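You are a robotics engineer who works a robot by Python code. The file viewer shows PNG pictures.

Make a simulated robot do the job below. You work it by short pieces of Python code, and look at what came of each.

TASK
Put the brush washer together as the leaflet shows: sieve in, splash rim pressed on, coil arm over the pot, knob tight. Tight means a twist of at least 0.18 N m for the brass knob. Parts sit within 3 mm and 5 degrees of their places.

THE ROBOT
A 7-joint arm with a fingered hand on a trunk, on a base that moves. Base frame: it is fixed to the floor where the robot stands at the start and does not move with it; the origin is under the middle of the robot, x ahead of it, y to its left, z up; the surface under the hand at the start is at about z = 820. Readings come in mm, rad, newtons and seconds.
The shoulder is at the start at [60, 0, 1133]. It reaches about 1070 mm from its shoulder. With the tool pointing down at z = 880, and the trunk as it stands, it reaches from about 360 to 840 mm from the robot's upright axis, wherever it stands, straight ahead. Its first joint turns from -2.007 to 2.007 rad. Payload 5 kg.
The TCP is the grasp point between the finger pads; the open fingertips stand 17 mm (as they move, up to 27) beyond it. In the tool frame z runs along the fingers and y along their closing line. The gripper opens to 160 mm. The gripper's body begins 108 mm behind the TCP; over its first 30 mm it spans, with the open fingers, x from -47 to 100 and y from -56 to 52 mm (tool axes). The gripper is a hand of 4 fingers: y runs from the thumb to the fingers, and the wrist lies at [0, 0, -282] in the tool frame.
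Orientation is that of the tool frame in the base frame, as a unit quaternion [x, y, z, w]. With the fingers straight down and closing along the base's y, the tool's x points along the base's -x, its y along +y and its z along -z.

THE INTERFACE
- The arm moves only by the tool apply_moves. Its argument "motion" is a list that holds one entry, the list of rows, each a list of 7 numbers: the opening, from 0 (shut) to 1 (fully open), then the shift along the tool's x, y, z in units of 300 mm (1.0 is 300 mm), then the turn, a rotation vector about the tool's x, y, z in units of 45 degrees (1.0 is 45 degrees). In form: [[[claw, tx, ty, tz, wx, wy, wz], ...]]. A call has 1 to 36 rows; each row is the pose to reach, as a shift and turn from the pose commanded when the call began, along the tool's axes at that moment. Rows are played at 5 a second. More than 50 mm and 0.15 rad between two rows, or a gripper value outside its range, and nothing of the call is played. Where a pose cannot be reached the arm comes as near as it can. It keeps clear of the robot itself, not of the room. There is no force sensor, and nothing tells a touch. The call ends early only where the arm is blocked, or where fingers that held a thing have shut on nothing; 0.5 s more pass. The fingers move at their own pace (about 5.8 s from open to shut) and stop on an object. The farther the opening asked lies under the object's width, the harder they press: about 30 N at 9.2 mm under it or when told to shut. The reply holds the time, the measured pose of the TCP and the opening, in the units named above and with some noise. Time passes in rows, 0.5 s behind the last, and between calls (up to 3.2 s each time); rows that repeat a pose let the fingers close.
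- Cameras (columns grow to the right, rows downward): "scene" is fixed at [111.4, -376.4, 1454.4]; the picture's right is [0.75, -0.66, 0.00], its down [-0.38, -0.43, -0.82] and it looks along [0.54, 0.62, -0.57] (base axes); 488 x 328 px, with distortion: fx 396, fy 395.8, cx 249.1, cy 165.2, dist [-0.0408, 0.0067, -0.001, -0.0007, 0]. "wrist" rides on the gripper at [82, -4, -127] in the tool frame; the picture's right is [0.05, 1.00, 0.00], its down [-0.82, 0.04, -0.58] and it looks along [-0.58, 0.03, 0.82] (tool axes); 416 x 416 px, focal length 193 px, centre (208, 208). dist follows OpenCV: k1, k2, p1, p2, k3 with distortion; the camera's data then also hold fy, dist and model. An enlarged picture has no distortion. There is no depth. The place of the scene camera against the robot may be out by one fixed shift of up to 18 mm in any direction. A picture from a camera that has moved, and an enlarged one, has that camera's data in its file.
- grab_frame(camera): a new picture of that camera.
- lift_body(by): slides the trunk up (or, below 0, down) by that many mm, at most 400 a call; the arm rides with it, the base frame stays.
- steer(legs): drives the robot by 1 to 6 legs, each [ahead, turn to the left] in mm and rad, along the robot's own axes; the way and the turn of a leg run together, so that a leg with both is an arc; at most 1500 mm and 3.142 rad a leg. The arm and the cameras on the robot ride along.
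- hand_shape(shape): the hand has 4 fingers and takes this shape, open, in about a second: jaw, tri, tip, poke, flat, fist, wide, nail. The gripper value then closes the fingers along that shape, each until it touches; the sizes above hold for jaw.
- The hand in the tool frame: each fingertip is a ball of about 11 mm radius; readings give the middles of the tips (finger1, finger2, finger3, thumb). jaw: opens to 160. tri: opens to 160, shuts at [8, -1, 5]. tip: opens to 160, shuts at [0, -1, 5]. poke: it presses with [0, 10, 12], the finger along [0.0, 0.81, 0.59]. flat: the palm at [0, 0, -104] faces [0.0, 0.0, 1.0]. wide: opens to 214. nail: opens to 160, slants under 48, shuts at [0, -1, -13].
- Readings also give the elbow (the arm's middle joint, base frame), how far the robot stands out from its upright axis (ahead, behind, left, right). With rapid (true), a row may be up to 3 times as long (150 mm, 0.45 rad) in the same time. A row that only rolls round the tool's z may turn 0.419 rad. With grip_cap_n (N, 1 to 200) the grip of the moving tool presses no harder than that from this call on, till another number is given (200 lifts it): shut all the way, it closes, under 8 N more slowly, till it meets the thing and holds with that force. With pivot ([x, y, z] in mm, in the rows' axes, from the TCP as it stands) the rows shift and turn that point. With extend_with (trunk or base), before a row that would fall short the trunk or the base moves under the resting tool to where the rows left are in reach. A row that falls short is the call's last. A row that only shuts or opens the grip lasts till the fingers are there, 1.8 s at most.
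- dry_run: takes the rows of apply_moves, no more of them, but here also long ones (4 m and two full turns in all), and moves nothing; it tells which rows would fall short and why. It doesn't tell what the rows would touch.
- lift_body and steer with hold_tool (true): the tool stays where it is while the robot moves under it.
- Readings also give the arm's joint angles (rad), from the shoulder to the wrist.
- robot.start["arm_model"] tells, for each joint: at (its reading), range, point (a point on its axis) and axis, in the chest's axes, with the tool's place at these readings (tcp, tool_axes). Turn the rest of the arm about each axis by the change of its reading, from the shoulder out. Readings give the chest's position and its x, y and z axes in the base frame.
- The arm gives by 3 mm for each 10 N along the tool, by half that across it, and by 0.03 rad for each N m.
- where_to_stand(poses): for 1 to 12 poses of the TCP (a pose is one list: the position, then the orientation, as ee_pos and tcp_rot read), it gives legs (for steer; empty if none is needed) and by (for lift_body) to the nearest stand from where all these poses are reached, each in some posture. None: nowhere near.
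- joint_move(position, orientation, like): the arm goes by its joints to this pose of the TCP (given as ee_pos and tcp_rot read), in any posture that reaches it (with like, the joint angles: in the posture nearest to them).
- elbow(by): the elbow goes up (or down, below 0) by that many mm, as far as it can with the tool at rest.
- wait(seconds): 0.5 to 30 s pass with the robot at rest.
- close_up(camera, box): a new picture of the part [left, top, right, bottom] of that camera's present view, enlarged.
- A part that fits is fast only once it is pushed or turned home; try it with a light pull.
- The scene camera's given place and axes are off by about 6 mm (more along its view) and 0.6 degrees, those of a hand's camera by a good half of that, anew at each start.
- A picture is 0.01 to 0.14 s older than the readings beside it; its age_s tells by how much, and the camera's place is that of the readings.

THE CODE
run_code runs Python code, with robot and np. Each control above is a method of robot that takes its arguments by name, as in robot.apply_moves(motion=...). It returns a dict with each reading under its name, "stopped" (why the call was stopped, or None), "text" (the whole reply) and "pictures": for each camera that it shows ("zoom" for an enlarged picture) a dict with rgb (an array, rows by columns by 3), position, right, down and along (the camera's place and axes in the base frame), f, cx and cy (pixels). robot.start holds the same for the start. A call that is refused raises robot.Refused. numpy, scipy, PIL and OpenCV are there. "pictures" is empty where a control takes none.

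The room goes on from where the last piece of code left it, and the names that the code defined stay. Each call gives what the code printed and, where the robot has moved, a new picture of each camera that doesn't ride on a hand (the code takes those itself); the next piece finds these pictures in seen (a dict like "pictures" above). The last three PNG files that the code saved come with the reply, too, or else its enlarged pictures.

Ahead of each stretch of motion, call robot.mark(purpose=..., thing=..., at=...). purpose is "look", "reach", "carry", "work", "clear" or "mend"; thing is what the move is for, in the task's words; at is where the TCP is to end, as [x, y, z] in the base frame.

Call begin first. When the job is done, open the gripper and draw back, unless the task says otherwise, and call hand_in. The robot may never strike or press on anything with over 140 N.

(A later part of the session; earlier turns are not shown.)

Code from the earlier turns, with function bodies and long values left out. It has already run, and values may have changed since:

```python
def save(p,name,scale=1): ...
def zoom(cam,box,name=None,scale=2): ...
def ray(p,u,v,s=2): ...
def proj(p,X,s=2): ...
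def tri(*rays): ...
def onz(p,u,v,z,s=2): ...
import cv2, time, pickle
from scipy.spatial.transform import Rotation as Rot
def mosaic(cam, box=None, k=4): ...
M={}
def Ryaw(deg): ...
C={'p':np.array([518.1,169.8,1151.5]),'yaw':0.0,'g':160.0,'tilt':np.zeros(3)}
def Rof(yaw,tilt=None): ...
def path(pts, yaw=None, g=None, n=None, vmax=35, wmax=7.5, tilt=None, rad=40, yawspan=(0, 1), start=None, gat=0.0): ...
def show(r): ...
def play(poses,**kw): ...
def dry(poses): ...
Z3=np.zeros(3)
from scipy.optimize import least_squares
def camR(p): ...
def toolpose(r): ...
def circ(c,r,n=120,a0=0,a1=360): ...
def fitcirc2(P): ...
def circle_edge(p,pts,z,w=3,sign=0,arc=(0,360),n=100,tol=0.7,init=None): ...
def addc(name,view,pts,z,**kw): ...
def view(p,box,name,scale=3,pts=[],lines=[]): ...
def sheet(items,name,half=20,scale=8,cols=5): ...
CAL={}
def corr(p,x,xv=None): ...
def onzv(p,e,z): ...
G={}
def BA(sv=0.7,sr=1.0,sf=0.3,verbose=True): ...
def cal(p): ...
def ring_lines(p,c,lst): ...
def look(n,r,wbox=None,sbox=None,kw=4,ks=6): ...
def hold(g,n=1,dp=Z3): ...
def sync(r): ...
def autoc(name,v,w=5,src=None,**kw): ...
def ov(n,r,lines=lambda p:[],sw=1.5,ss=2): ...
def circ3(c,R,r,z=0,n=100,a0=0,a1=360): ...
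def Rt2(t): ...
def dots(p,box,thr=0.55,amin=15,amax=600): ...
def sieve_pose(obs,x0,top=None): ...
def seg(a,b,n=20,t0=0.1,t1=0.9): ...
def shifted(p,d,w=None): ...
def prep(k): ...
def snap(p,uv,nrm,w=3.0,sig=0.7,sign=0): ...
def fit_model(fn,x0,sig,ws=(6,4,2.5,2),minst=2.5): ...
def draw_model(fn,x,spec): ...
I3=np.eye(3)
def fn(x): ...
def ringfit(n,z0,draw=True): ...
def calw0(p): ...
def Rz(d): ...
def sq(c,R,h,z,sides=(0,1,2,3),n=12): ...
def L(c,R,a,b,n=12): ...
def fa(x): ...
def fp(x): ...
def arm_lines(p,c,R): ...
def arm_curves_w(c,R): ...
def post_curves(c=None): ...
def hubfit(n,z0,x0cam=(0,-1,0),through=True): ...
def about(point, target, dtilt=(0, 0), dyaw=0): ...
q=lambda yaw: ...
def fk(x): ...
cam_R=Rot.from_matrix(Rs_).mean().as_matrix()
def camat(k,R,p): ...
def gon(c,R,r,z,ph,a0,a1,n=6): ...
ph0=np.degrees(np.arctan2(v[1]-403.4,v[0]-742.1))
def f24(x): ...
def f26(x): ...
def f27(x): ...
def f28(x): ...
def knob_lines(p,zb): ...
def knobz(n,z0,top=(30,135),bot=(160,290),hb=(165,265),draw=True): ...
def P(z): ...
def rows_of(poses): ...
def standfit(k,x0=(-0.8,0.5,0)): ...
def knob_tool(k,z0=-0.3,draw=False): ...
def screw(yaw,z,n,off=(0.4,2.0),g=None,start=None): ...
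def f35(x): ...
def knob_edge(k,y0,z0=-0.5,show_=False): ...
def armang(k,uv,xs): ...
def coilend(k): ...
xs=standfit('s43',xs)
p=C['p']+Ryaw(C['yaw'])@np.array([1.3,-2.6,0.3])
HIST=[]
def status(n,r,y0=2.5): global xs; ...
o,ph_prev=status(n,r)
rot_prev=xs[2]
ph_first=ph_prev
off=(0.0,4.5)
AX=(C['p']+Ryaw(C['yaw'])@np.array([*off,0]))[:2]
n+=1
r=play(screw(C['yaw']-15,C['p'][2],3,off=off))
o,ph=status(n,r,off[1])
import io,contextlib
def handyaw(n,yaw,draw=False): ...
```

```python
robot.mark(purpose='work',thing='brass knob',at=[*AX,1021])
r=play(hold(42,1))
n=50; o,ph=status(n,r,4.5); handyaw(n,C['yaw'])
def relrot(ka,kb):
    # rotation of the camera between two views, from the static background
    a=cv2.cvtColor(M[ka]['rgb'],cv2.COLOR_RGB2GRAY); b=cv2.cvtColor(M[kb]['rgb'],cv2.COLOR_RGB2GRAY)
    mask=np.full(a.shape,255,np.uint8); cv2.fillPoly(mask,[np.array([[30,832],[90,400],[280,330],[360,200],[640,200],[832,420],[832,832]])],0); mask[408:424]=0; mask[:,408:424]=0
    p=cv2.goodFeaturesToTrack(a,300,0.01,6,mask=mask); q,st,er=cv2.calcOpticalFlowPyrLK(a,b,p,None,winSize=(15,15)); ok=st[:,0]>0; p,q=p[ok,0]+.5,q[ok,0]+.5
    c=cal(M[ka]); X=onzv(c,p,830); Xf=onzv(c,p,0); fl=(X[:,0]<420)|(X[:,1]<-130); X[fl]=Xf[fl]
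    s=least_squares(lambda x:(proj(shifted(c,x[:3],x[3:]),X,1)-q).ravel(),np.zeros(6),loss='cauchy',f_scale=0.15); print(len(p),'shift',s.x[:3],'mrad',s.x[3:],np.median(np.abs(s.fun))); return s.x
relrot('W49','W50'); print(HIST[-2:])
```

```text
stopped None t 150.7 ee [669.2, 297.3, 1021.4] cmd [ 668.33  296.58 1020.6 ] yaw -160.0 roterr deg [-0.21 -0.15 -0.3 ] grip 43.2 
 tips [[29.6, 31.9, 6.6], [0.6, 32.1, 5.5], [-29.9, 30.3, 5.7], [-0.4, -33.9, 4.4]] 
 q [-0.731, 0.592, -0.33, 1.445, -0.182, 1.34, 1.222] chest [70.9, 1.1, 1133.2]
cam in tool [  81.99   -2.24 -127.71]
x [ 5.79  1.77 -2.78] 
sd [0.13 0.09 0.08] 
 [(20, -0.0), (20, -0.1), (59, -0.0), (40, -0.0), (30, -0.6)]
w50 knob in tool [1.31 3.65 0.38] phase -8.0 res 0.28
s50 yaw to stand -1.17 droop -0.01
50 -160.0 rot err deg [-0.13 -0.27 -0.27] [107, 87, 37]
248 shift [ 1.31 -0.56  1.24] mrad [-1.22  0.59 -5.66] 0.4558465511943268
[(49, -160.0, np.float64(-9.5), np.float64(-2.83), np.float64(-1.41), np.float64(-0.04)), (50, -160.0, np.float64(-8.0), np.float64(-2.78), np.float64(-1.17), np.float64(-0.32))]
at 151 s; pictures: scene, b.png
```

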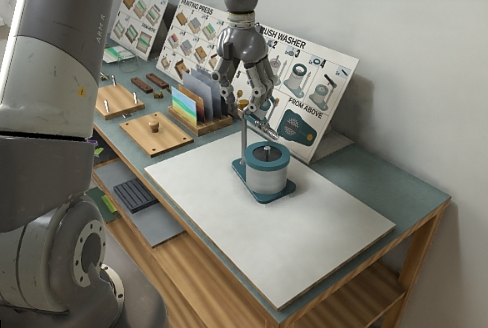

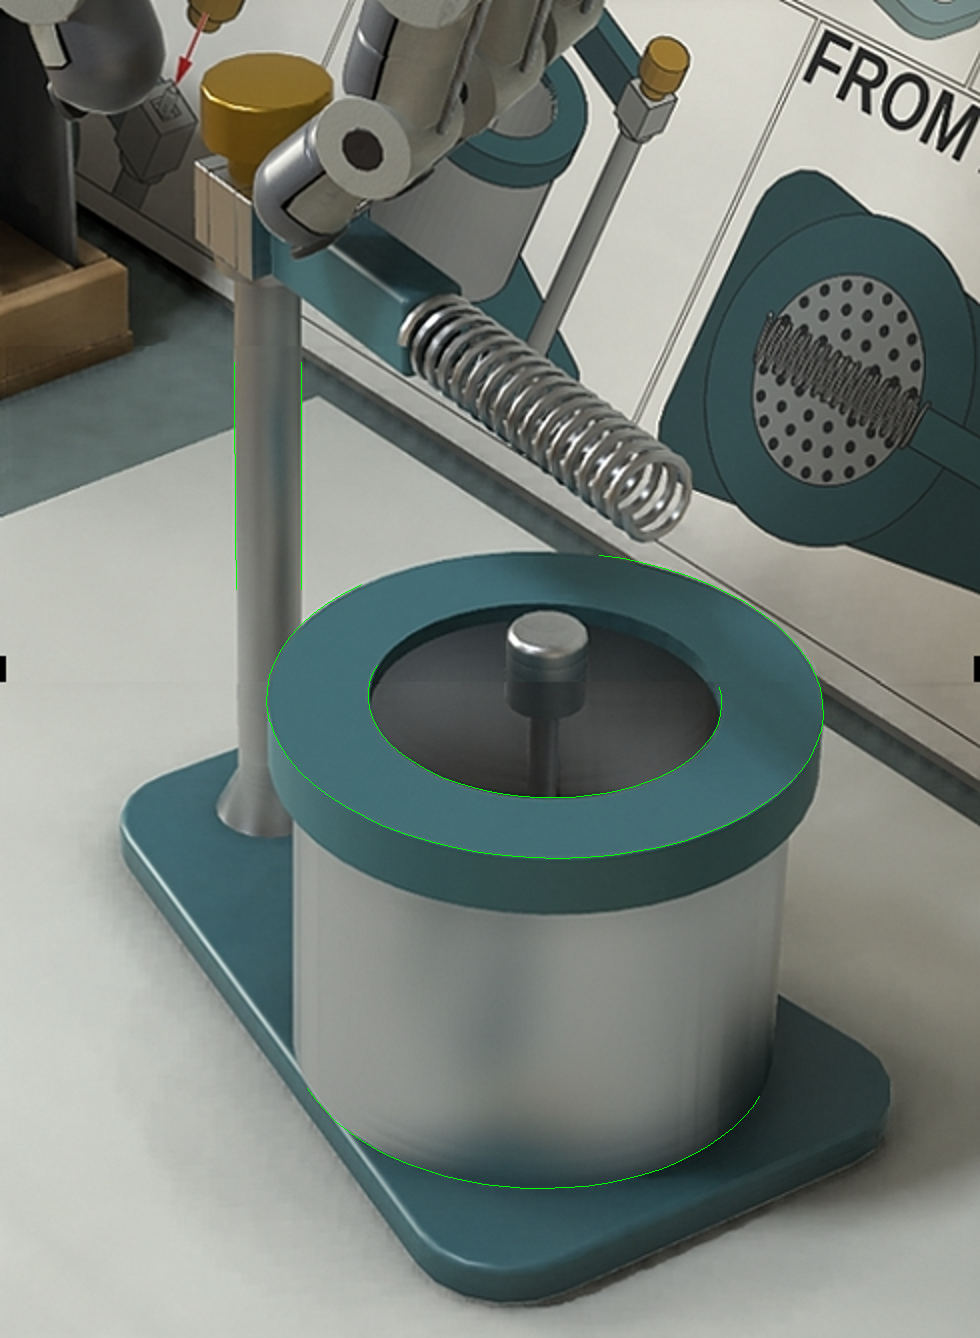

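```python
AX=(C['p']+Ryaw(C['yaw'])@np.array([1.3,3.65,0]))[:2]
robot.mark(purpose='reach',thing='brass knob',at=[*AX,1020.8])
r=play(screw(-115,1020.8,4,off=(0,3.0),g=38))
n=51; o,ph=status(n,r,3)
p=C['p']+Ryaw(C['yaw'])@np.array([o[0]+0.3,o[1]-3.5,0])
robot.mark(purpose='work',thing='brass knob',at=p.tolist())
r=play([(p,-115,36,Z3),(p,-115,0,Z3)],grip_cap_n=30)
n=52; o,ph=status(n,r,6); print(HIST[-3:])
save(M['w%d'%n],'a.png',1.2)
```

```text
stopped None t 152.0 ee [668.7, 294.8, 1019.8] cmd [ 668.08  294.86 1020.8 ] yaw -115.0 roterr deg [-0.17 -0.38 -0.16] grip 39.0 
 tips [[30.2, 30.7, 6.2], [0.4, 30.7, 5.6], [-30.1, 28.0, 7.7], [0.2, -32.0, 4.6]] 
 q [-0.613, 0.571, -0.155, 1.456, -0.281, 1.318, 0.513] chest [70.8, 1.1, 1133.2]
cam in tool [  81.45   -4.95 -128.83]
x [ 5.8   1.77 -2.78] 
sd [0.13 0.09 0.08] 
 [(20, -0.0), (20, -0.0), (59, -0.0), (40, 0.0), (30, -0.6)]
w51 knob in tool [-0.5   3.18 -0.19] phase -1.1 res 0.47
s51 yaw to stand -1.17 droop -0.01
stopped None t 154.5 ee [667.7, 297.5, 1019.3] cmd [ 667.7   294.82 1020.8 ] yaw -115.0 roterr deg [-0.17 -0.38 -0.16] grip 9.4 
 tips [[30.8, -3.5, 0.3], [-0.1, 28.9, 6.8], [-30.6, -5.4, 0.2], [-0.4, -13.7, 1.8]] 
 q [-0.616, 0.571, -0.155, 1.457, -0.281, 1.312, 0.52] chest [70.9, 1.6, 1133.1]
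cam in tool [  82.26   -3.24 -128.01]
x [ 9.87  1.58 -4.21] 
sd [0.14 0.1  0.08] 
 [(20, -0.3), (20, 0.2), (59, 0.1), (40, 0.0), (28, -0.6)]
w52 knob in tool [0.55 6.5  0.07] phase -8.2 res 1.08
s52 yaw to stand -0.97 droop 0.10
[(50, -160.0, np.float64(-8.0), np.float64(-2.78), np.float64(-1.17), np.float64(-0.32)), (51, -115.0, np.float64(-1.1), np.float64(-2.78), np.float64(-1.17), np.float64(-0.01)), (52, -115.0, np.float64(-8.2), np.float64(-4.21), np.float64(-0.97), np.float64(-0.19))]
at 154 s; pictures: scene, b.png, a.png
```

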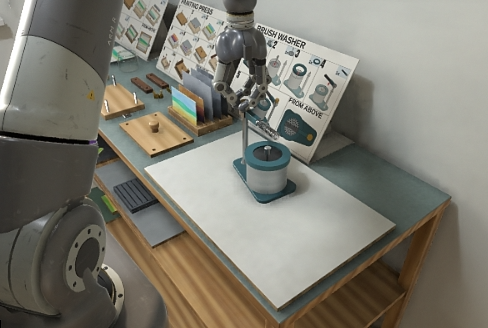

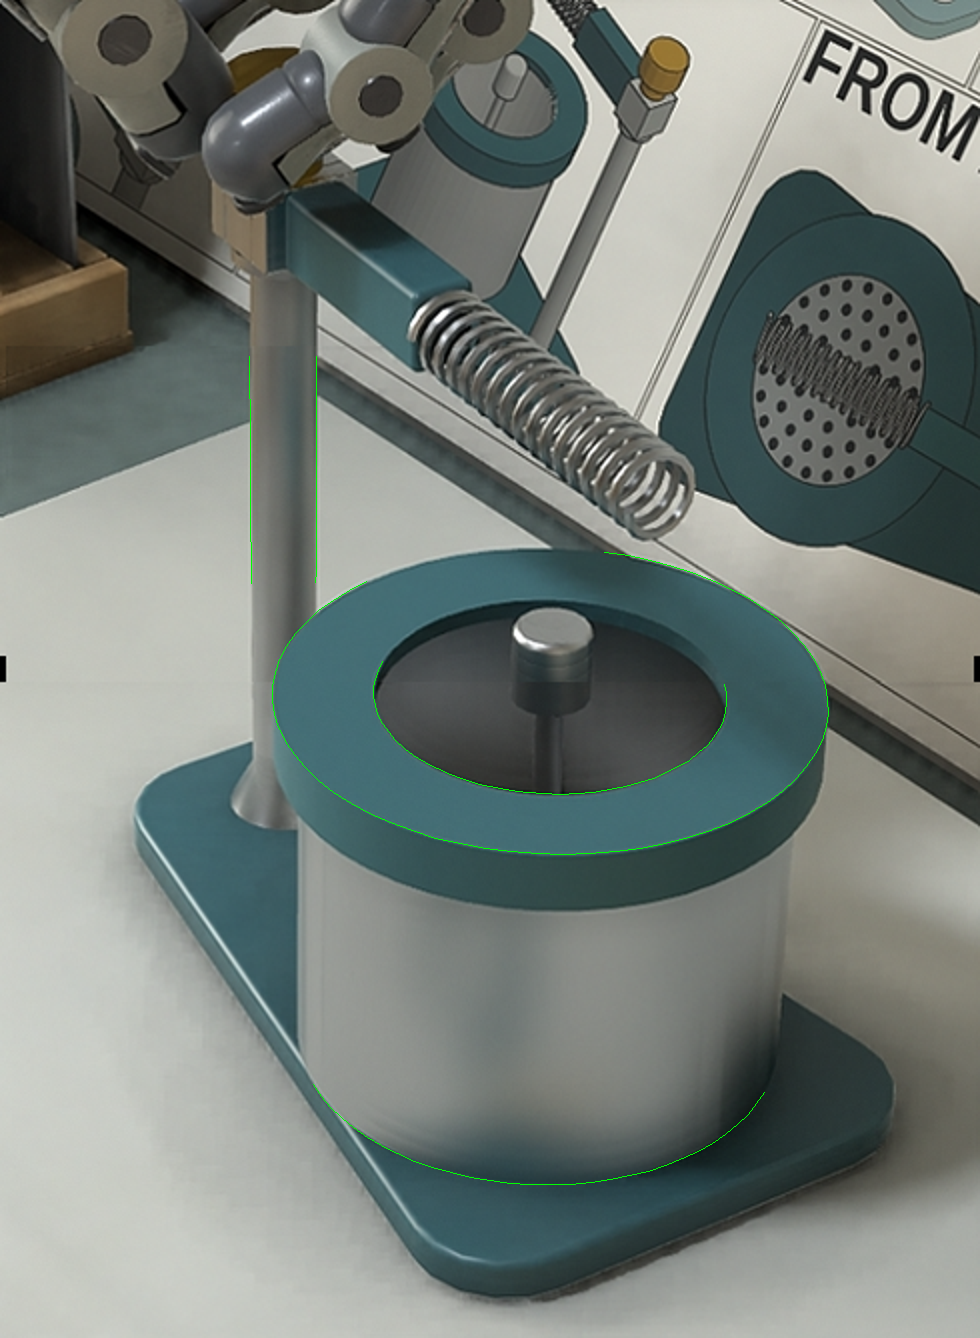

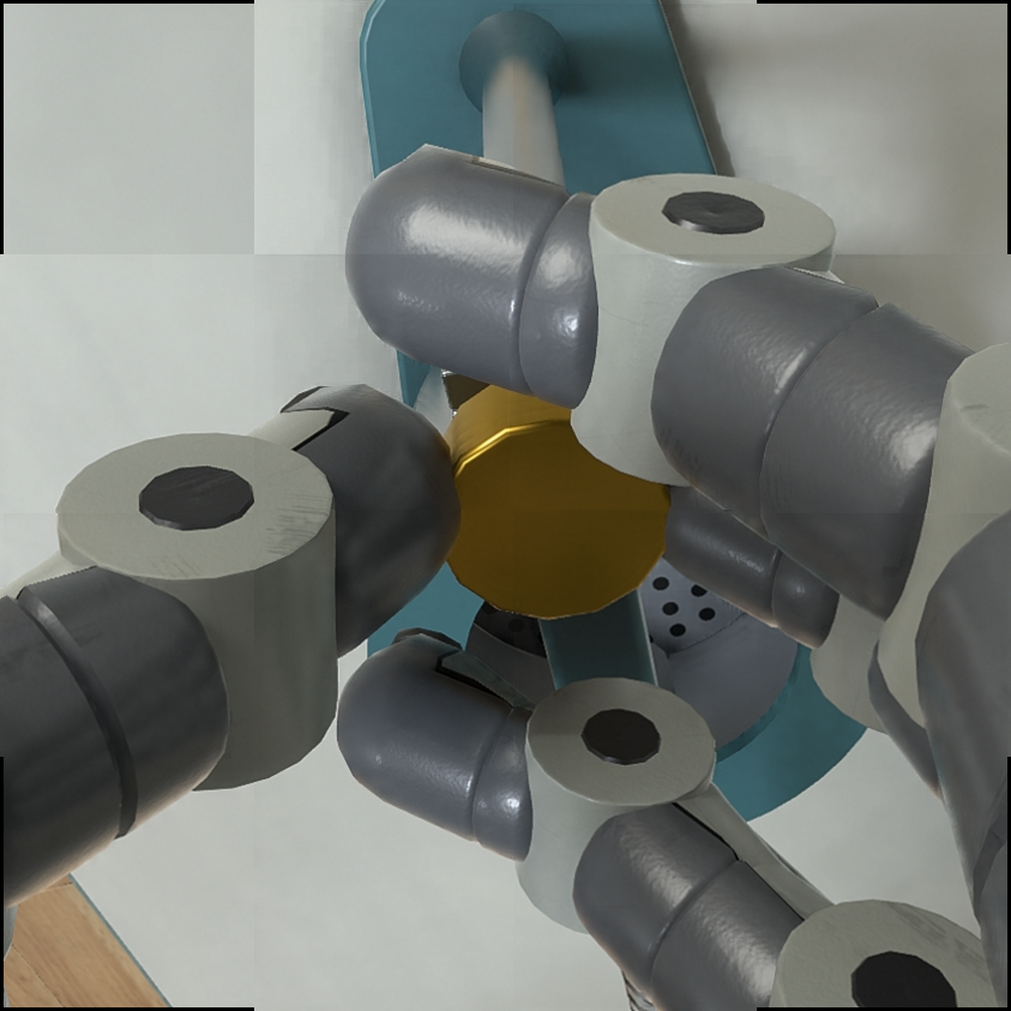

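```python
def knob_edge(k,y0,z0=-0.5):
    t=camat(k,Ryaw(76),np.zeros(3)); best=None
    for p0 in np.arange(-12,13,4):
        def f(x): return [(k,t,s) for s in gon(x[:3],I3,13.5,-0.5,(ph0+p0,x[3]-p0),15,160,10)]
        with contextlib.redirect_stdout(io.StringIO()): x=fit_model(f,[*(Ryaw(76)@[0,y0,-z0]),p0],[2,2,0.2,10],ws=(10,8,5,3,2),minst=1)
        c=0
        for kk,p,Pn in f(x):
            uv=proj(p,Pn,1); tt=np.gradient(uv,axis=0); nn=np.c_[tt[:,1],-tt[:,0]]; nn/=np.linalg.norm(nn,axis=1)[:,None]; e,st=snap(p,uv,nn,3); c+=np.minimum(np.abs(((uv-e)*nn).sum(1)),1.5).mean()
        c/=len(f(x))
        if best is None or c<best[0]: best=(c,x)
    x=best[1]; o=Ryaw(76).T@x[:3]; ph=(x[3]+180/14)%(360/14)-180/14; print(k,'knob in tool',o,'phase %.1f res %.2f'%(ph,best[0])); return o,ph
o,ph=knob_edge('w52',8.5,0); handyaw(51,-115); handyaw(52,-115)
off=(o[0],o[1]+0.2); AX=(C['p']+Ryaw(C['yaw'])@np.array([*off,0]))[:2]
r=play(screw(C['yaw']-18,C['p'][2],4,off=off))
n=53; o,ph=status(n,r,off[1]); handyaw(n,C['yaw']); print(HIST[-3:])
save(M['w%d'%n],'a.png',1.2)
```

```text
w52 knob in tool [-1.08  8.33  0.04] phase -3.6 res 0.49
51 -115 rot err deg [-0.1  -0.34  0.11] [80, 45, 44]
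52 -115 rot err deg [-0.2  -0.5  -0.09] [83, 44, 43]
stopped None t 155.6 ee [671.9, 297.7, 1020.4] cmd [ 669.48  296.84 1020.8 ] yaw -133.0 roterr deg [-0.18 -0.45  0.44] grip 6.5 
 tips [[30.2, -5.3, 0.2], [-0.1, 30.0, 6.8], [-29.7, -7.6, -0.5], [0.5, -13.2, 2.4]] 
 q [-0.681, 0.586, -0.251, 1.443, -0.227, 1.33, 0.775] chest [71.0, 1.6, 1132.7]
cam in tool [  81.74   -6.37 -126.2 ]
x [11.77  0.21 -5.1 ] 
sd [0.12 0.09 0.08] 
 [(20, 0.0), (20, 0.0), (59, 0.0), (39, -0.0), (29, -0.6)]
w53 knob in tool [-0.29  8.94 -0.01] phase 6.3 res 0.32
s53 yaw to stand -1.29 droop 0.28
53 -133.0 rot err deg [-0.23 -0.42  0.63] [92, 54, 28]
[(51, -115.0, np.float64(-1.1), np.float64(-2.78), np.float64(-1.17), np.float64(-0.01)), (52, -115.0, np.float64(-8.2), np.float64(-4.21), np.float64(-0.97), np.float64(-0.19)), (53, -133.0, np.float64(6.3), np.float64(-5.1), np.float64(-1.29), np.float64(0.45))]
at 156 s; pictures: scene, b.png, a.png
```

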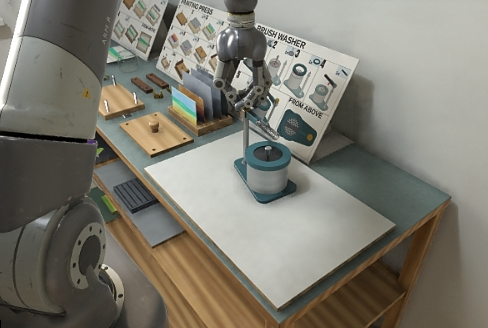

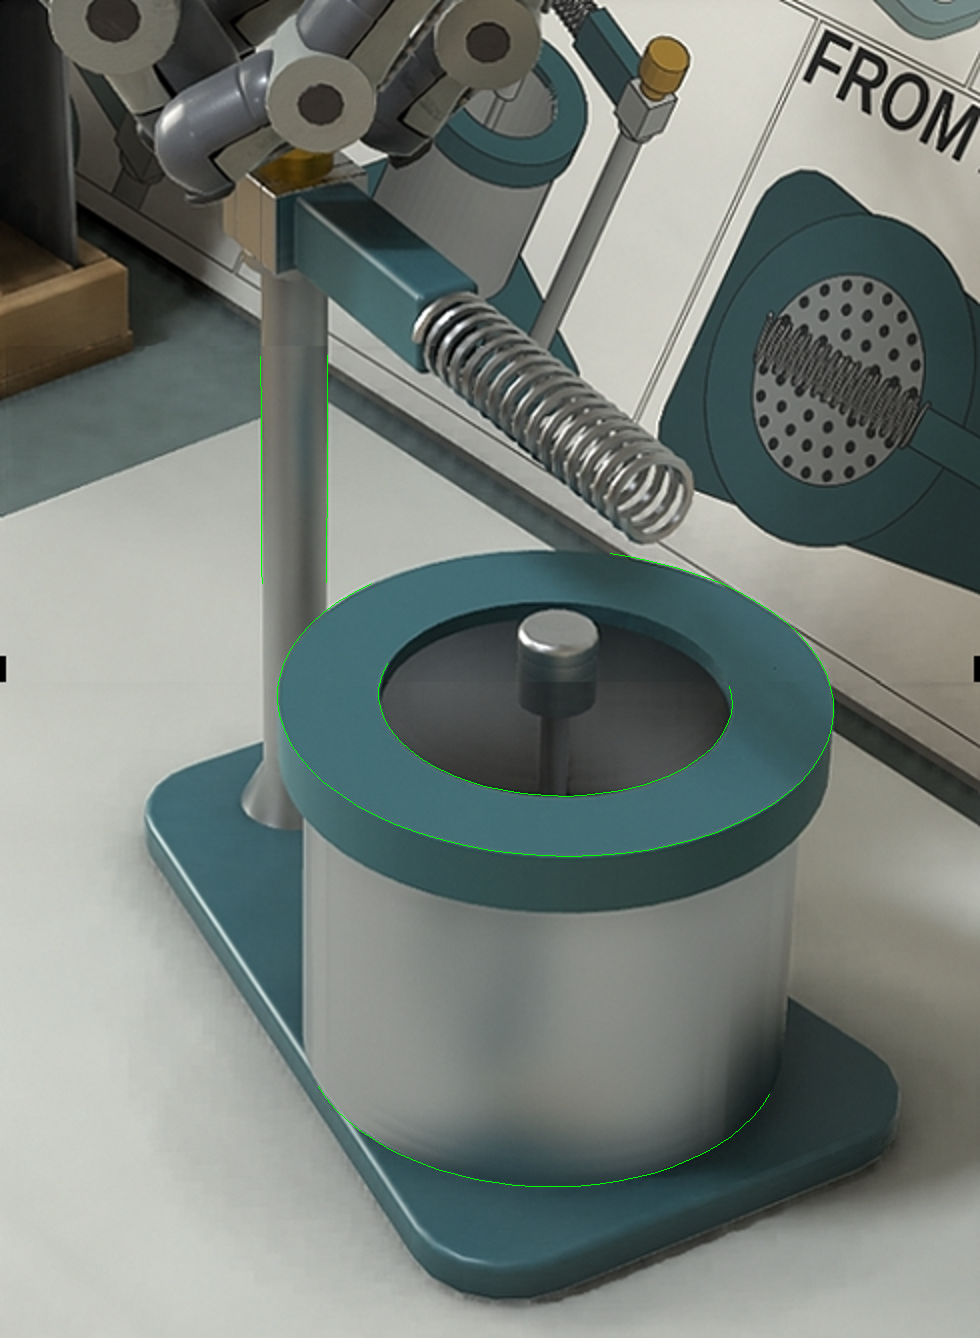

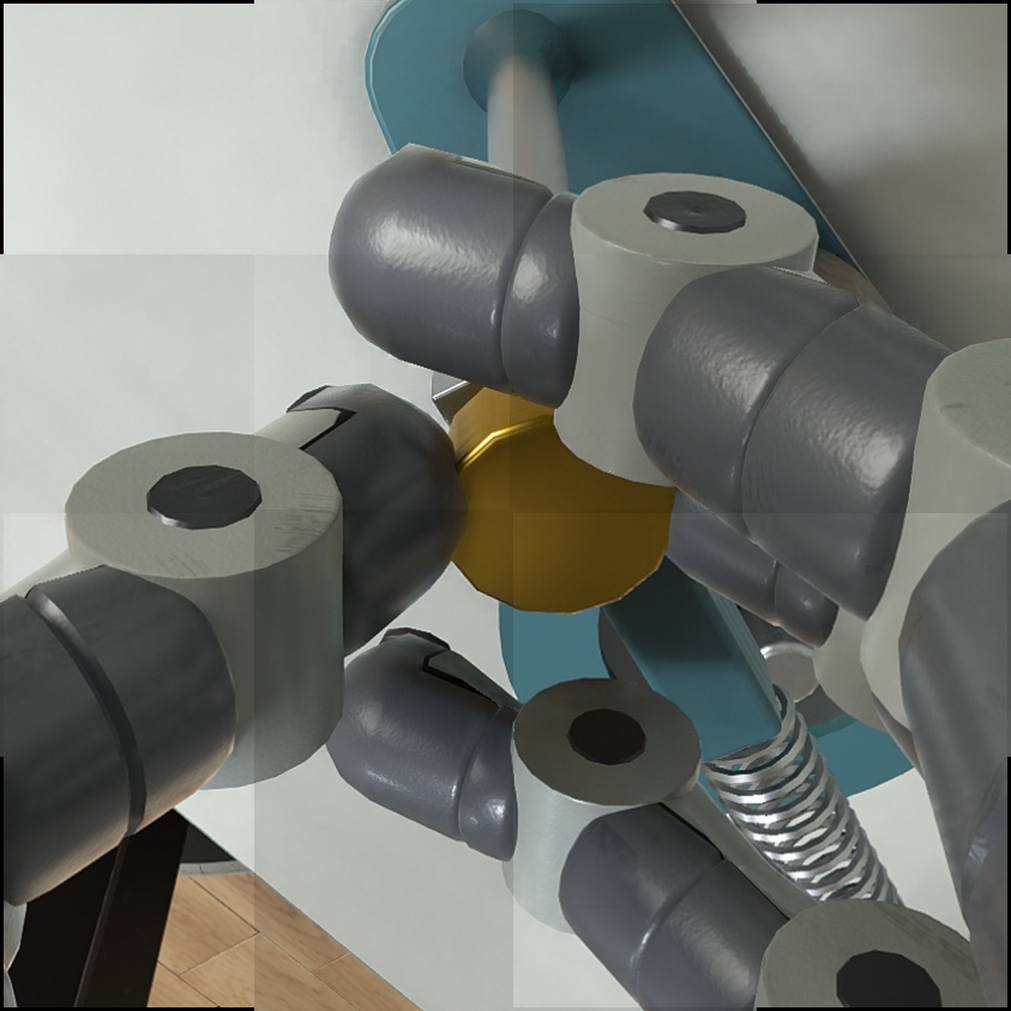

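```python
robot.mark(purpose='clear',thing='brass knob',at=[*C['p'][:2],1080])
r=play(hold(52,1))
n=54; o,ph=status(n,r,8.5); handyaw(n,C['yaw']); x=relrot('W53','W54'); print('torque',-x[5]/30); print(HIST[-4:])
save(M['w%d'%n],'a.png',1.2)
```

```text
stopped None t 157.2 ee [669.7, 297.6, 1021.3] cmd [ 669.48  296.84 1020.8 ] yaw -133.0 roterr deg [-0.21 -0.09  0.03] grip 52.3 
 tips [[29.6, 35.8, 6.1], [-0.4, 38.1, 5.9], [-30.7, 36.1, 5.8], [0.6, -38.5, 5.2]] 
 q [-0.679, 0.586, -0.253, 1.44, -0.225, 1.335, 0.777] chest [70.8, 1.1, 1132.7]
cam in tool [  81.9    -2.35 -127.64]
x [11.74  0.39 -5.05] 
sd [0.13 0.09 0.08] 
 [(20, -0.2), (20, 0.3), (59, 0.0), (40, -0.0), (30, -0.6)]
w54 knob in tool [1.4  8.03 0.01] phase 7.8 res 0.25
s54 yaw to stand 0.46 droop 1.75
54 -133.0 rot err deg [-0.14 -0.09  0.2 ] [92, 55, 28]
231 shift [ 0.68 -1.87  1.3 ] mrad [ 1.09  3.46 -7.62] 0.20969200977904734
torque 0.2538951641490482
[(51, -115.0, np.float64(-1.1), np.float64(-2.78), np.float64(-1.17), np.float64(-0.01)), (52, -115.0, np.float64(-8.2), np.float64(-4.21), np.float64(-0.97), np.float64(-0.19)), (53, -133.0, np.float64(6.3), np.float64(-5.1), np.float64(-1.29), np.float64(0.45)), (54, -133.0, np.float64(7.8), np.float64(-5.05), np.float64(0.46), np.float64(0.12))]
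at 157 s; pictures: scene, b.png, a.png
```

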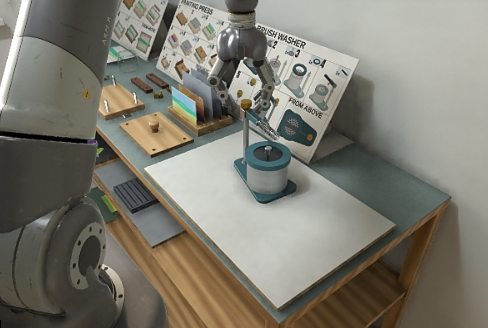

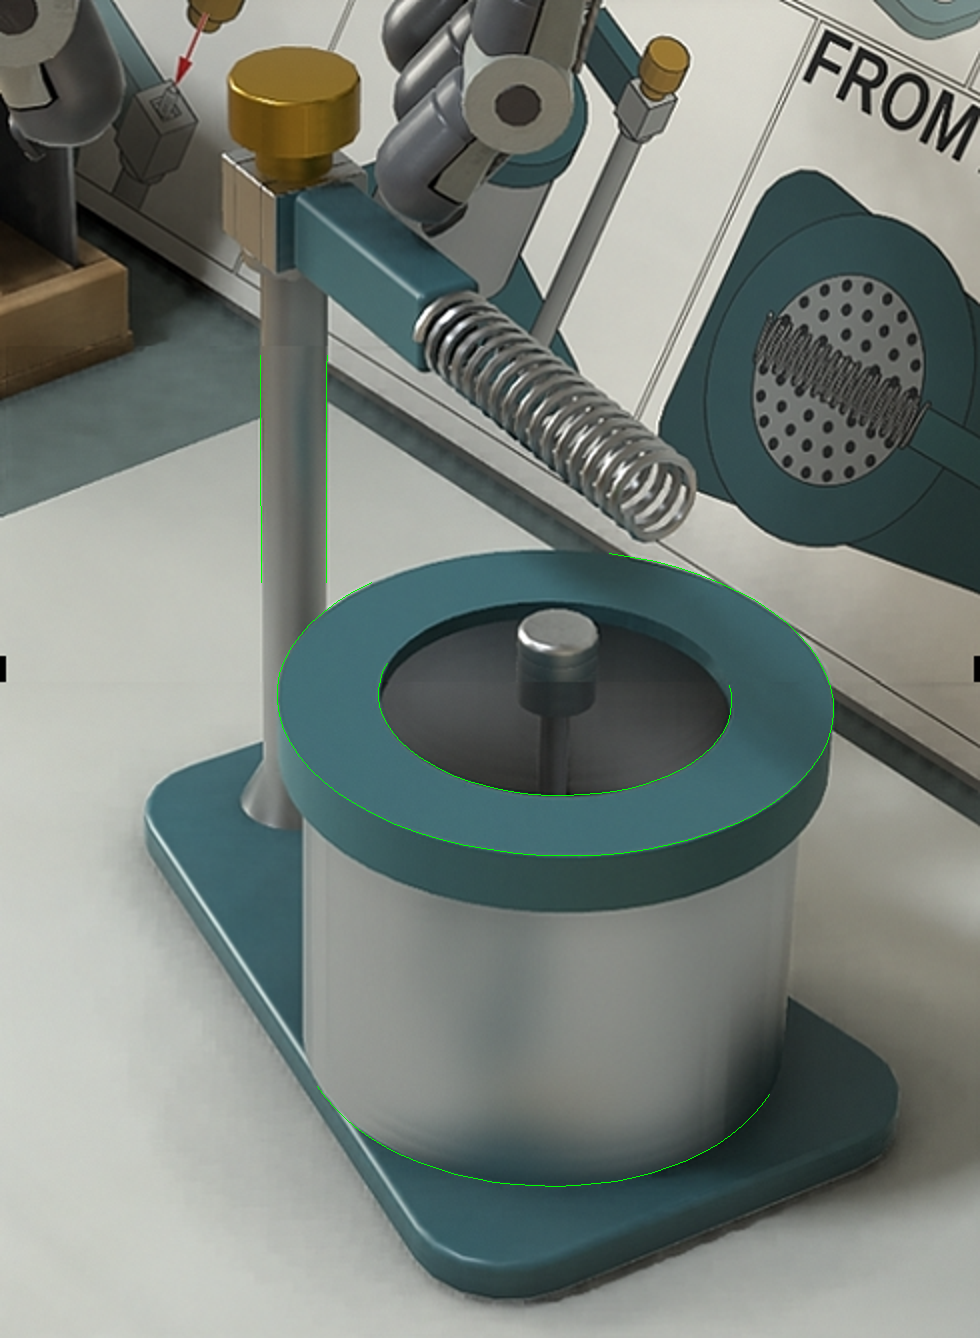

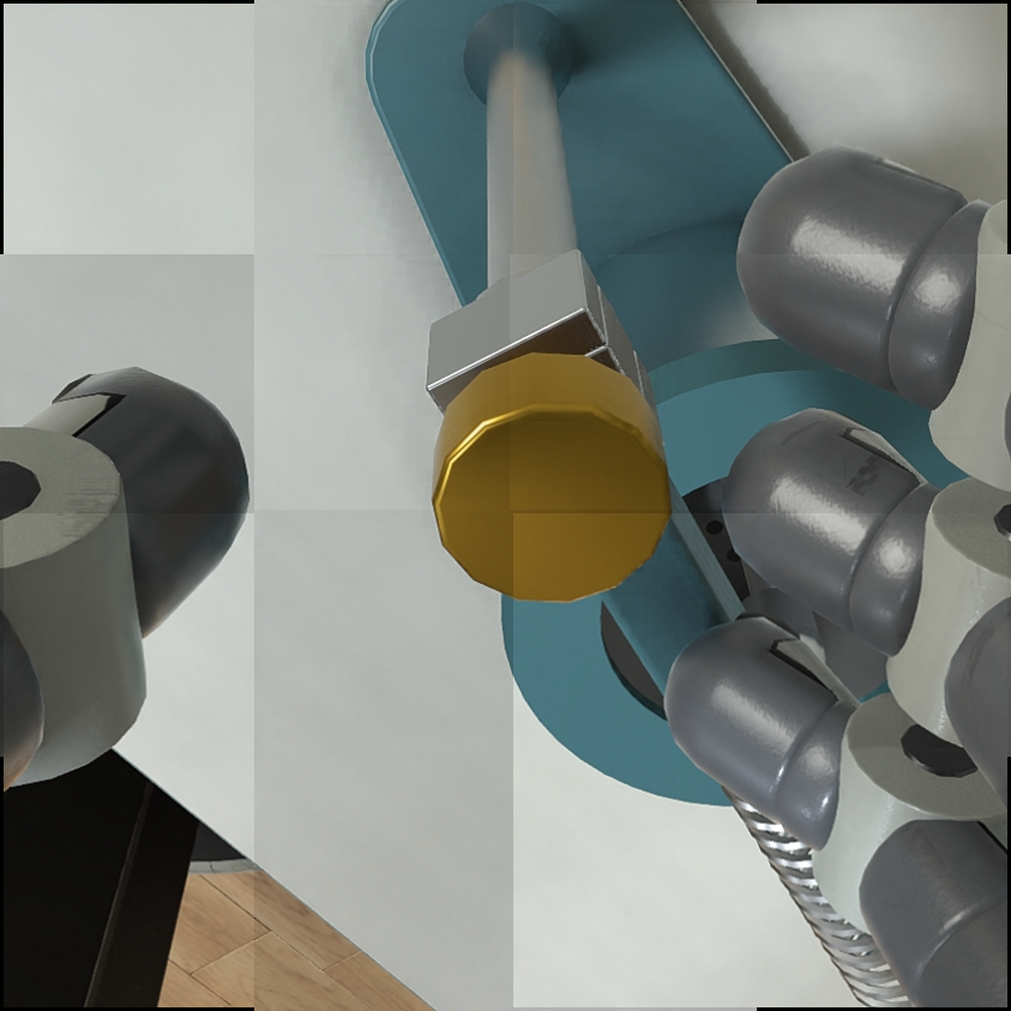

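```python
for k in('w49','w50','w53','w54'): print(k,M[k]['r']['chest axes'],M[k]['r']['chest position'])
AX=(C['p']+Ryaw(C['yaw'])@np.array([0.8,8.1,0]))[:2]
robot.mark(purpose='reach',thing='brass knob',at=[*AX,1020.4])
a=screw(-123,1020.4,3,off=(-0.3,0.5),g=38)
r=play(a+[(a[-1][0],-123,0,Z3)],grip_cap_n=10)
n=55; o,ph=status(n,r,1)
robot.mark(purpose='work',thing='brass knob',at=[*AX,1020.2])
AX=(C['p']+Ryaw(C['yaw'])@np.array([o[0],o[1],0]))[:2]
r=play(screw(-123,1020.0,3,off=(o[0],o[1]+4.2)) [:0]+[(C['p']+Ryaw(-123)@np.array([0,-1.4*i,0.15*i]),-123,0,Z3) for i in(1,2,3)],grip_cap_n=30)
n=56; o,ph=status(n,r,5.3); handyaw(n,C['yaw']); print(HIST[-3:])
save(M['w%d'%n],'a.png',1.2)
```

```text
w49 [[1.0, -0.0002, 0.0], [0.0002, 1.0, -0.0003], [0.0, 0.0003, 1.0]] [70.7, 1.2, 1133.2]
w50 [[1.0, -0.0003, -0.0001], [0.0003, 1.0, -0.0002], [0.0001, 0.0002, 1.0]] [70.9, 1.1, 1133.2]
w53 [[1.0, -0.0004, -0.0003], [0.0004, 1.0, -0.0006], [0.0003, 0.0006, 1.0]] [71.0, 1.6, 1132.7]
w54 [[1.0, -0.0002, -0.0001], [0.0002, 1.0, -0.0002], [0.0001, 0.0002, 1.0]] [70.8, 1.1, 1132.7]
stopped None t 160.7 ee [674.4, 293.5, 1021.1] cmd [ 675.69  292.42 1020.4 ] yaw -123.0 roterr deg [-0.2  -0.11 -0.03] grip 14.0 
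 tips [[31.0, 6.0, 4.0], [-0.3, 24.0, 5.7], [-30.1, 1.7, 3.3], [0.1, -21.8, 2.8]] 
 q [-0.642, 0.593, -0.215, 1.426, -0.25, 1.339, 0.609] chest [70.7, 1.2, 1132.7]
cam in tool [  82.31   -2.29 -125.87]
x [11.77  0.37 -5.05] 
sd [0.13 0.09 0.08] 
 [(20, -0.1), (20, 0.2), (59, 0.0), (40, 0.0), (30, -0.5)]
w55 knob in tool [-0.72  1.57  0.02] phase -1.8 res 0.33
s55 yaw to stand 0.44 droop 1.80
stopped None t 161.7 ee [674.3, 296.4, 1020.0] cmd [ 672.17  294.71 1019.95] yaw -123.0 roterr deg [-0.29 -0.42 -0.13] grip 8.3 
 tips [[29.4, -4.7, 0.3], [0.2, 27.7, 7.1], [-30.0, -9.1, 0.2], [0.3, -17.2, 3.2]] 
 q [-0.651, 0.588, -0.216, 1.435, -0.253, 1.332, 0.621] chest [70.9, 1.2, 1132.7]
cam in tool [  80.74   -5.   -127.97]
x [12.78  0.35 -5.46] 
sd [0.14 0.09 0.08] 
 [(20, -0.2), (20, 0.2), (59, -0.0), (40, 0.0), (30, -0.7)]
w56 knob in tool [-0.91  5.78  0.03] phase -2.5 res 0.45
s56 yaw to stand 0.49 droop 1.81
56 -123.0 rot err deg [-0.35 -0.41  0.07] [87, 48, 37]
[(54, -133.0, np.float64(7.8), np.float64(-5.05), np.float64(0.46), np.float64(0.12)), (55, -123.0, np.float64(-1.8), np.float64(-5.05), np.float64(0.44), np.float64(-0.05)), (56, -123.0, np.float64(-2.5), np.float64(-5.46), np.float64(0.49), np.float64(-0.01))]
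at 162 s; pictures: scene, b.png, a.png
```

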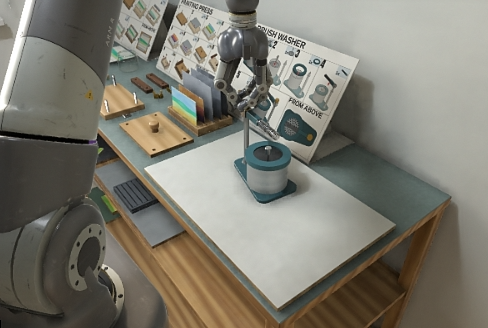

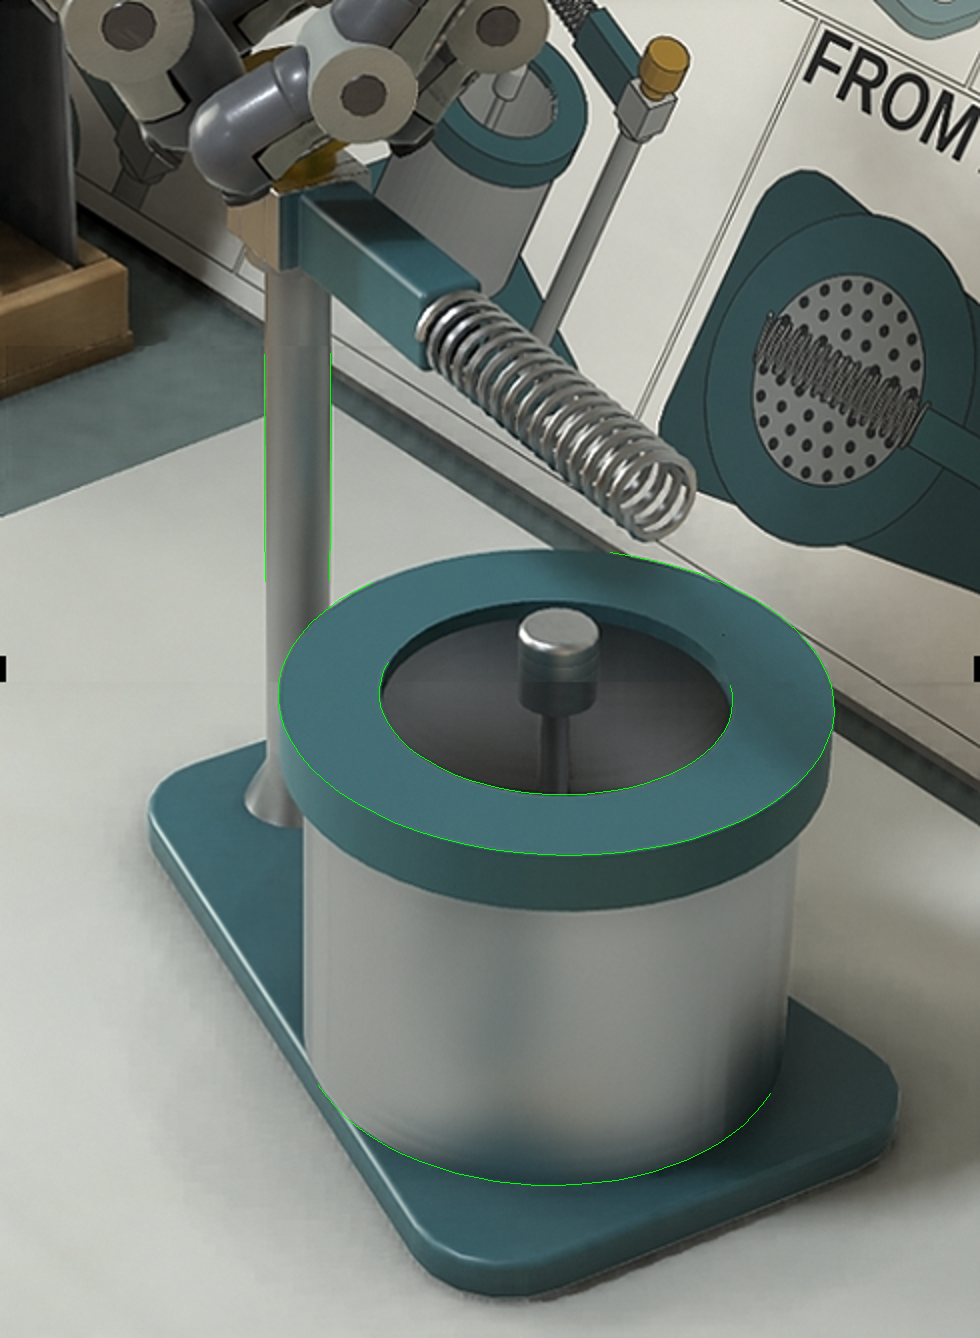

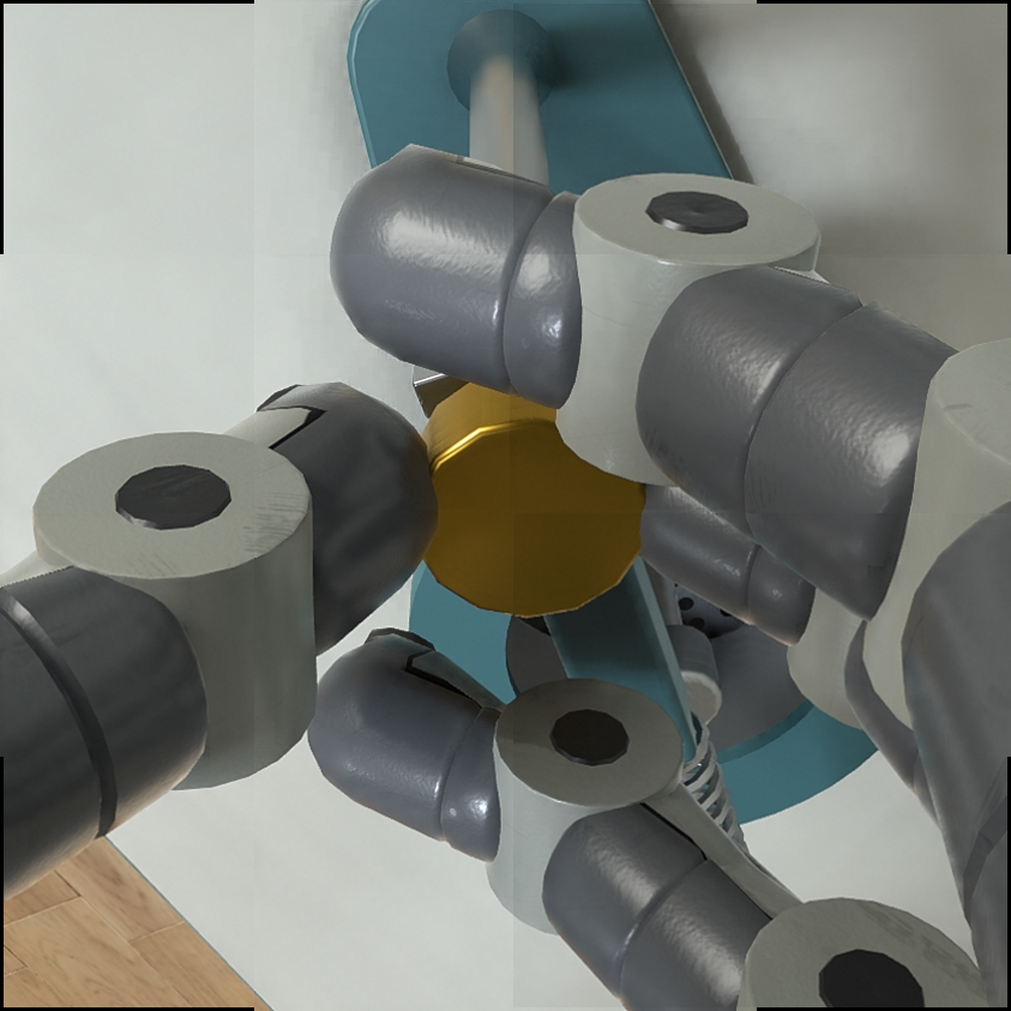

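```python
off=(o[0],o[1]+0.3); AX=(C['p']+Ryaw(C['yaw'])@np.array([*off,0]))[:2]
r=play(screw(C['yaw']-24,C['p'][2],5,off=off))
n=57; o,ph=status(n,r,off[1]); handyaw(n,C['yaw']); print(HIST[-3:])
save(M['w%d'%n],'a.png',1.2)
```

```text
stopped None t 163.0 ee [675.1, 297.7, 1020.8] cmd [ 674.22  296.23 1019.95] yaw -147.0 roterr deg [-0.08 -0.14  0.46] grip 7.1 
 tips [[29.3, -6.4, -0.6], [0.2, 27.7, 7.1], [-29.8, -9.4, 0.2], [0.2, -15.3, 1.7]] 
 q [-0.705, 0.602, -0.302, 1.424, -0.195, 1.344, 0.986] chest [70.7, 1.2, 1132.7]
cam in tool [  81.31   -2.75 -126.9 ]
x [13.11  0.29 -5.65] 
sd [0.13 0.09 0.08] 
 [(20, 0.1), (20, 0.1), (59, -0.0), (40, 0.1), (30, -0.7)]
w57 knob in tool [-0.12  6.22  0.01] phase 10.7 res 0.31
s57 yaw to stand -1.40 droop 0.29
57 -147.0 rot err deg [-0.06 -0.36  0.48] [101, 105, 18, 15]
[(55, -123.0, np.float64(-1.8), np.float64(-5.05), np.float64(0.44), np.float64(-0.05)), (56, -123.0, np.float64(-2.5), np.float64(-5.46), np.float64(0.49), np.float64(-0.01)), (57, -147.0, np.float64(10.7), np.float64(-5.65), np.float64(-1.4), np.float64(0.51))]
at 163 s; pictures: scene, b.png, a.png
```

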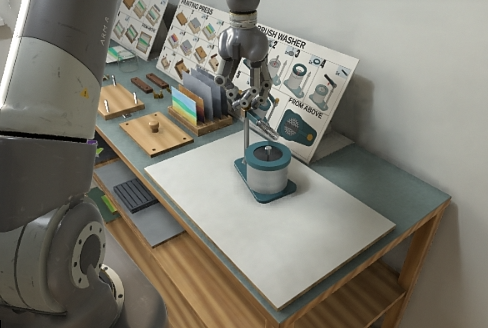

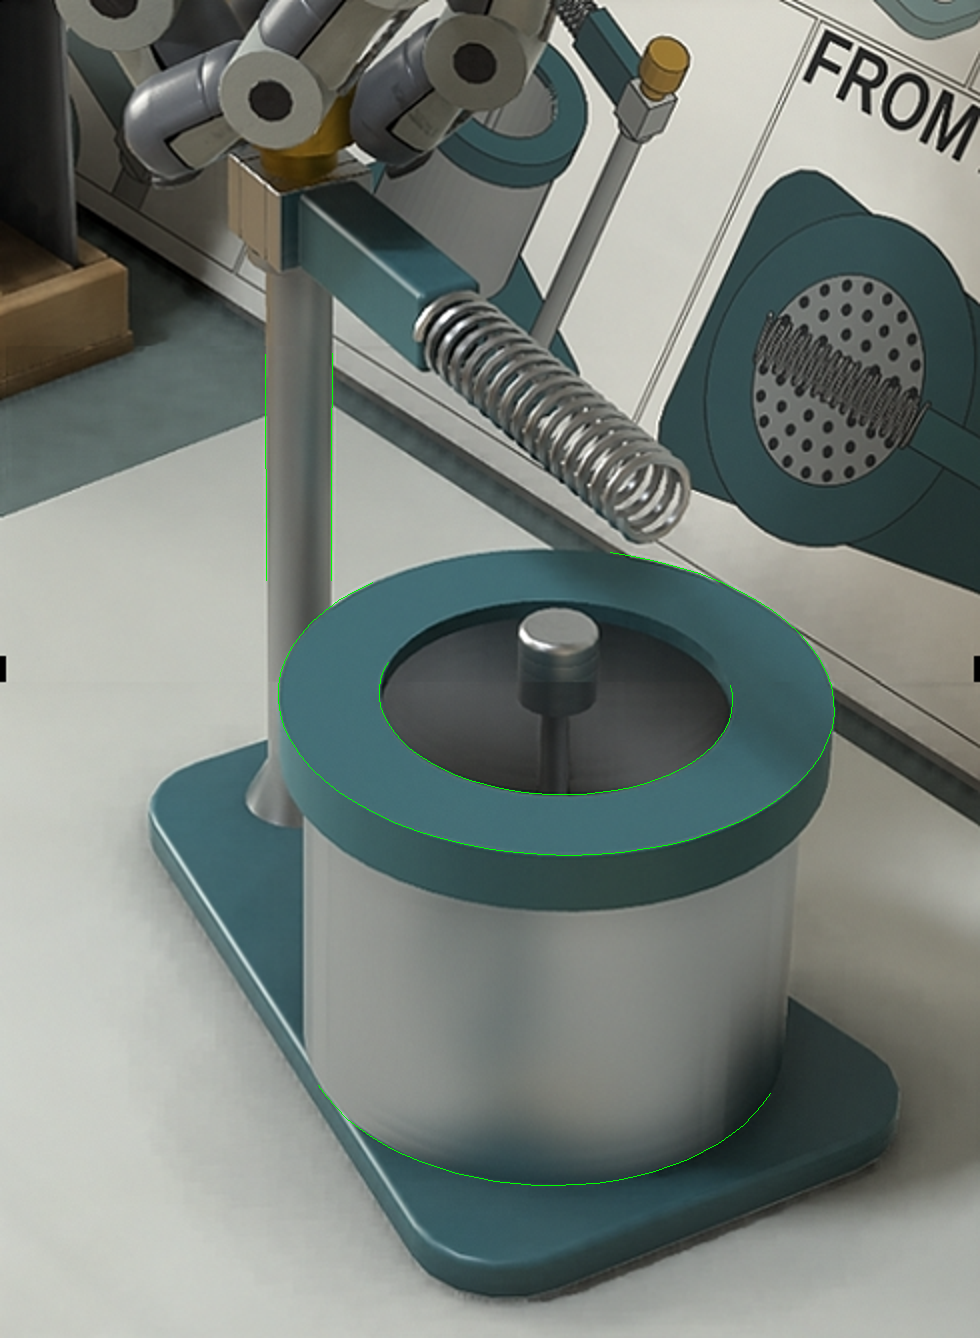

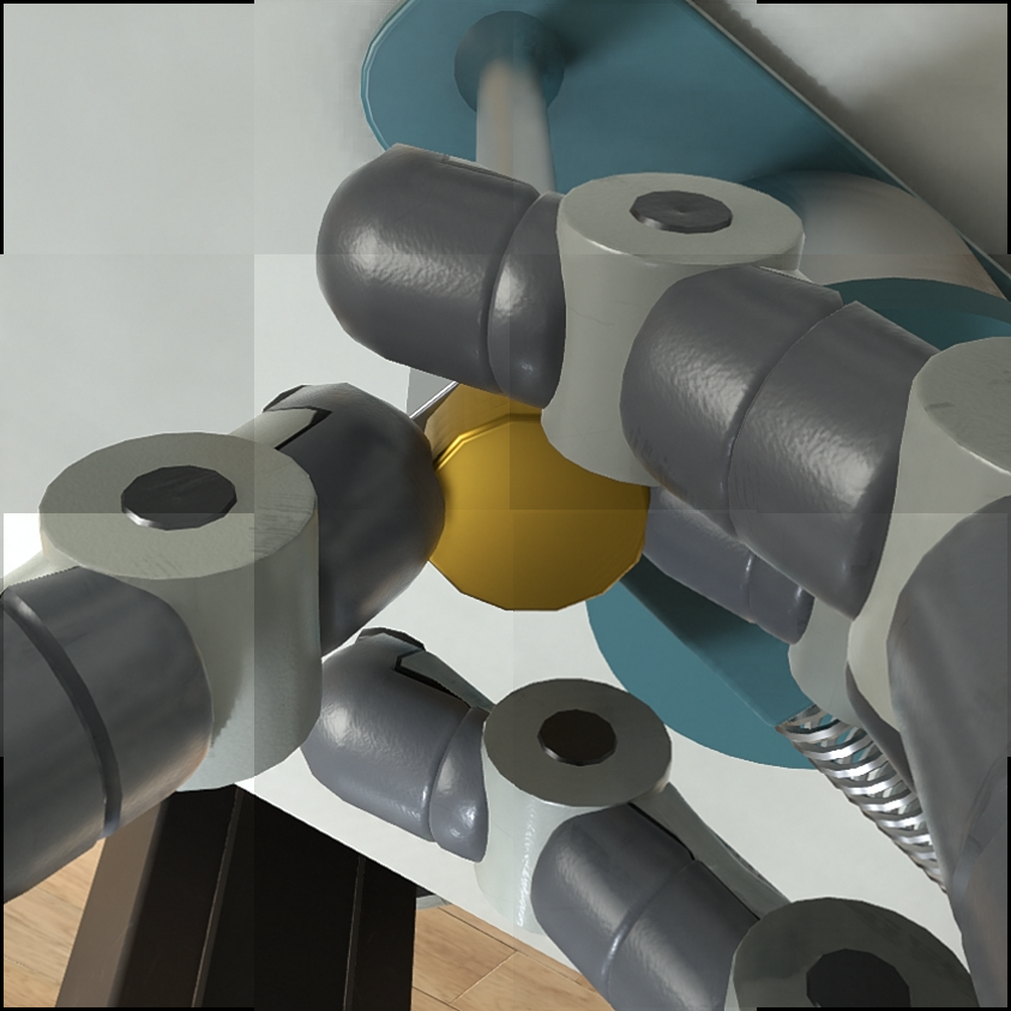

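```python
import inspect
print(C)
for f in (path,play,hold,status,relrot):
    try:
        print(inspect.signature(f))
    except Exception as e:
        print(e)
P=path([[674.22,296.23,1100],[600,250,1160]],g=100)
for p in P: print(p)
```

```text
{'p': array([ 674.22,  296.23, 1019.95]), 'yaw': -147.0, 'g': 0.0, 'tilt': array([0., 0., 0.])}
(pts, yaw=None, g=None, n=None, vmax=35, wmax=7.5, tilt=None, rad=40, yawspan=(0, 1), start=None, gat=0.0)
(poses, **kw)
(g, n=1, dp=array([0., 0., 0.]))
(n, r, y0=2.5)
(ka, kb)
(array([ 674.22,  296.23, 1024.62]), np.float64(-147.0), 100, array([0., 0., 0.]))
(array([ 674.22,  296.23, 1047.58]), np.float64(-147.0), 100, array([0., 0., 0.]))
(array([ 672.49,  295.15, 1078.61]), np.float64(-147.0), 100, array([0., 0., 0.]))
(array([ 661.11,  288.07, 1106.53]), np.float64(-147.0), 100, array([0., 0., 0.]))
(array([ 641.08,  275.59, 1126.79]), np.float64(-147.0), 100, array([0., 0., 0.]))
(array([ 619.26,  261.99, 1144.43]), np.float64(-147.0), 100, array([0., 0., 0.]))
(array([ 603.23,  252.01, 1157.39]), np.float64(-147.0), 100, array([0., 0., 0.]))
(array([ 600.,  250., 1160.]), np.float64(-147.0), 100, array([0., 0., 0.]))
at 163 s; pictures: none, as the robot has not moved
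```

```python
robot.mark(purpose='clear',thing='brass knob',at=[600,250,1160])
r=play(hold(52,1))
status(58,r,6)
x=relrot('W57','W58'); print(x, 'torque',-x[5]/30)
```

```text
stopped None t 164.4 ee [674.8, 297.2, 1020.0] cmd [ 674.22  296.23 1019.95] yaw -147.0 roterr deg [-0.01 -0.36 -0.12] grip 52.4 
 tips [[29.9, 35.5, 5.4], [0.1, 38.7, 7.3], [-30.0, 35.3, 5.8], [0.6, -37.9, 3.9]] 
 q [-0.705, 0.602, -0.304, 1.426, -0.194, 1.344, 0.993] chest [70.8, 1.1, 1132.7]
cam in tool [  82.4    -2.19 -128.08]
x [12.97  0.38 -5.57] 
sd [0.13 0.09 0.08] 
 [(20, -0.1), (20, -0.0), (59, -0.0), (40, 0.0), (30, -0.7)]
w58 knob in tool [0.03 5.1  0.03] phase 12.4 res 0.22
s58 yaw to stand 0.36 droop 1.78
284 shift [ 0.74 -1.44  0.25] mrad [ -1.06   0.91 -10.61] 0.6940732848475193
[  0.74  -1.44   0.25  -1.06   0.91 -10.61] torque 0.35379782600114035
at 164 s; pictures: scene, b.png
```

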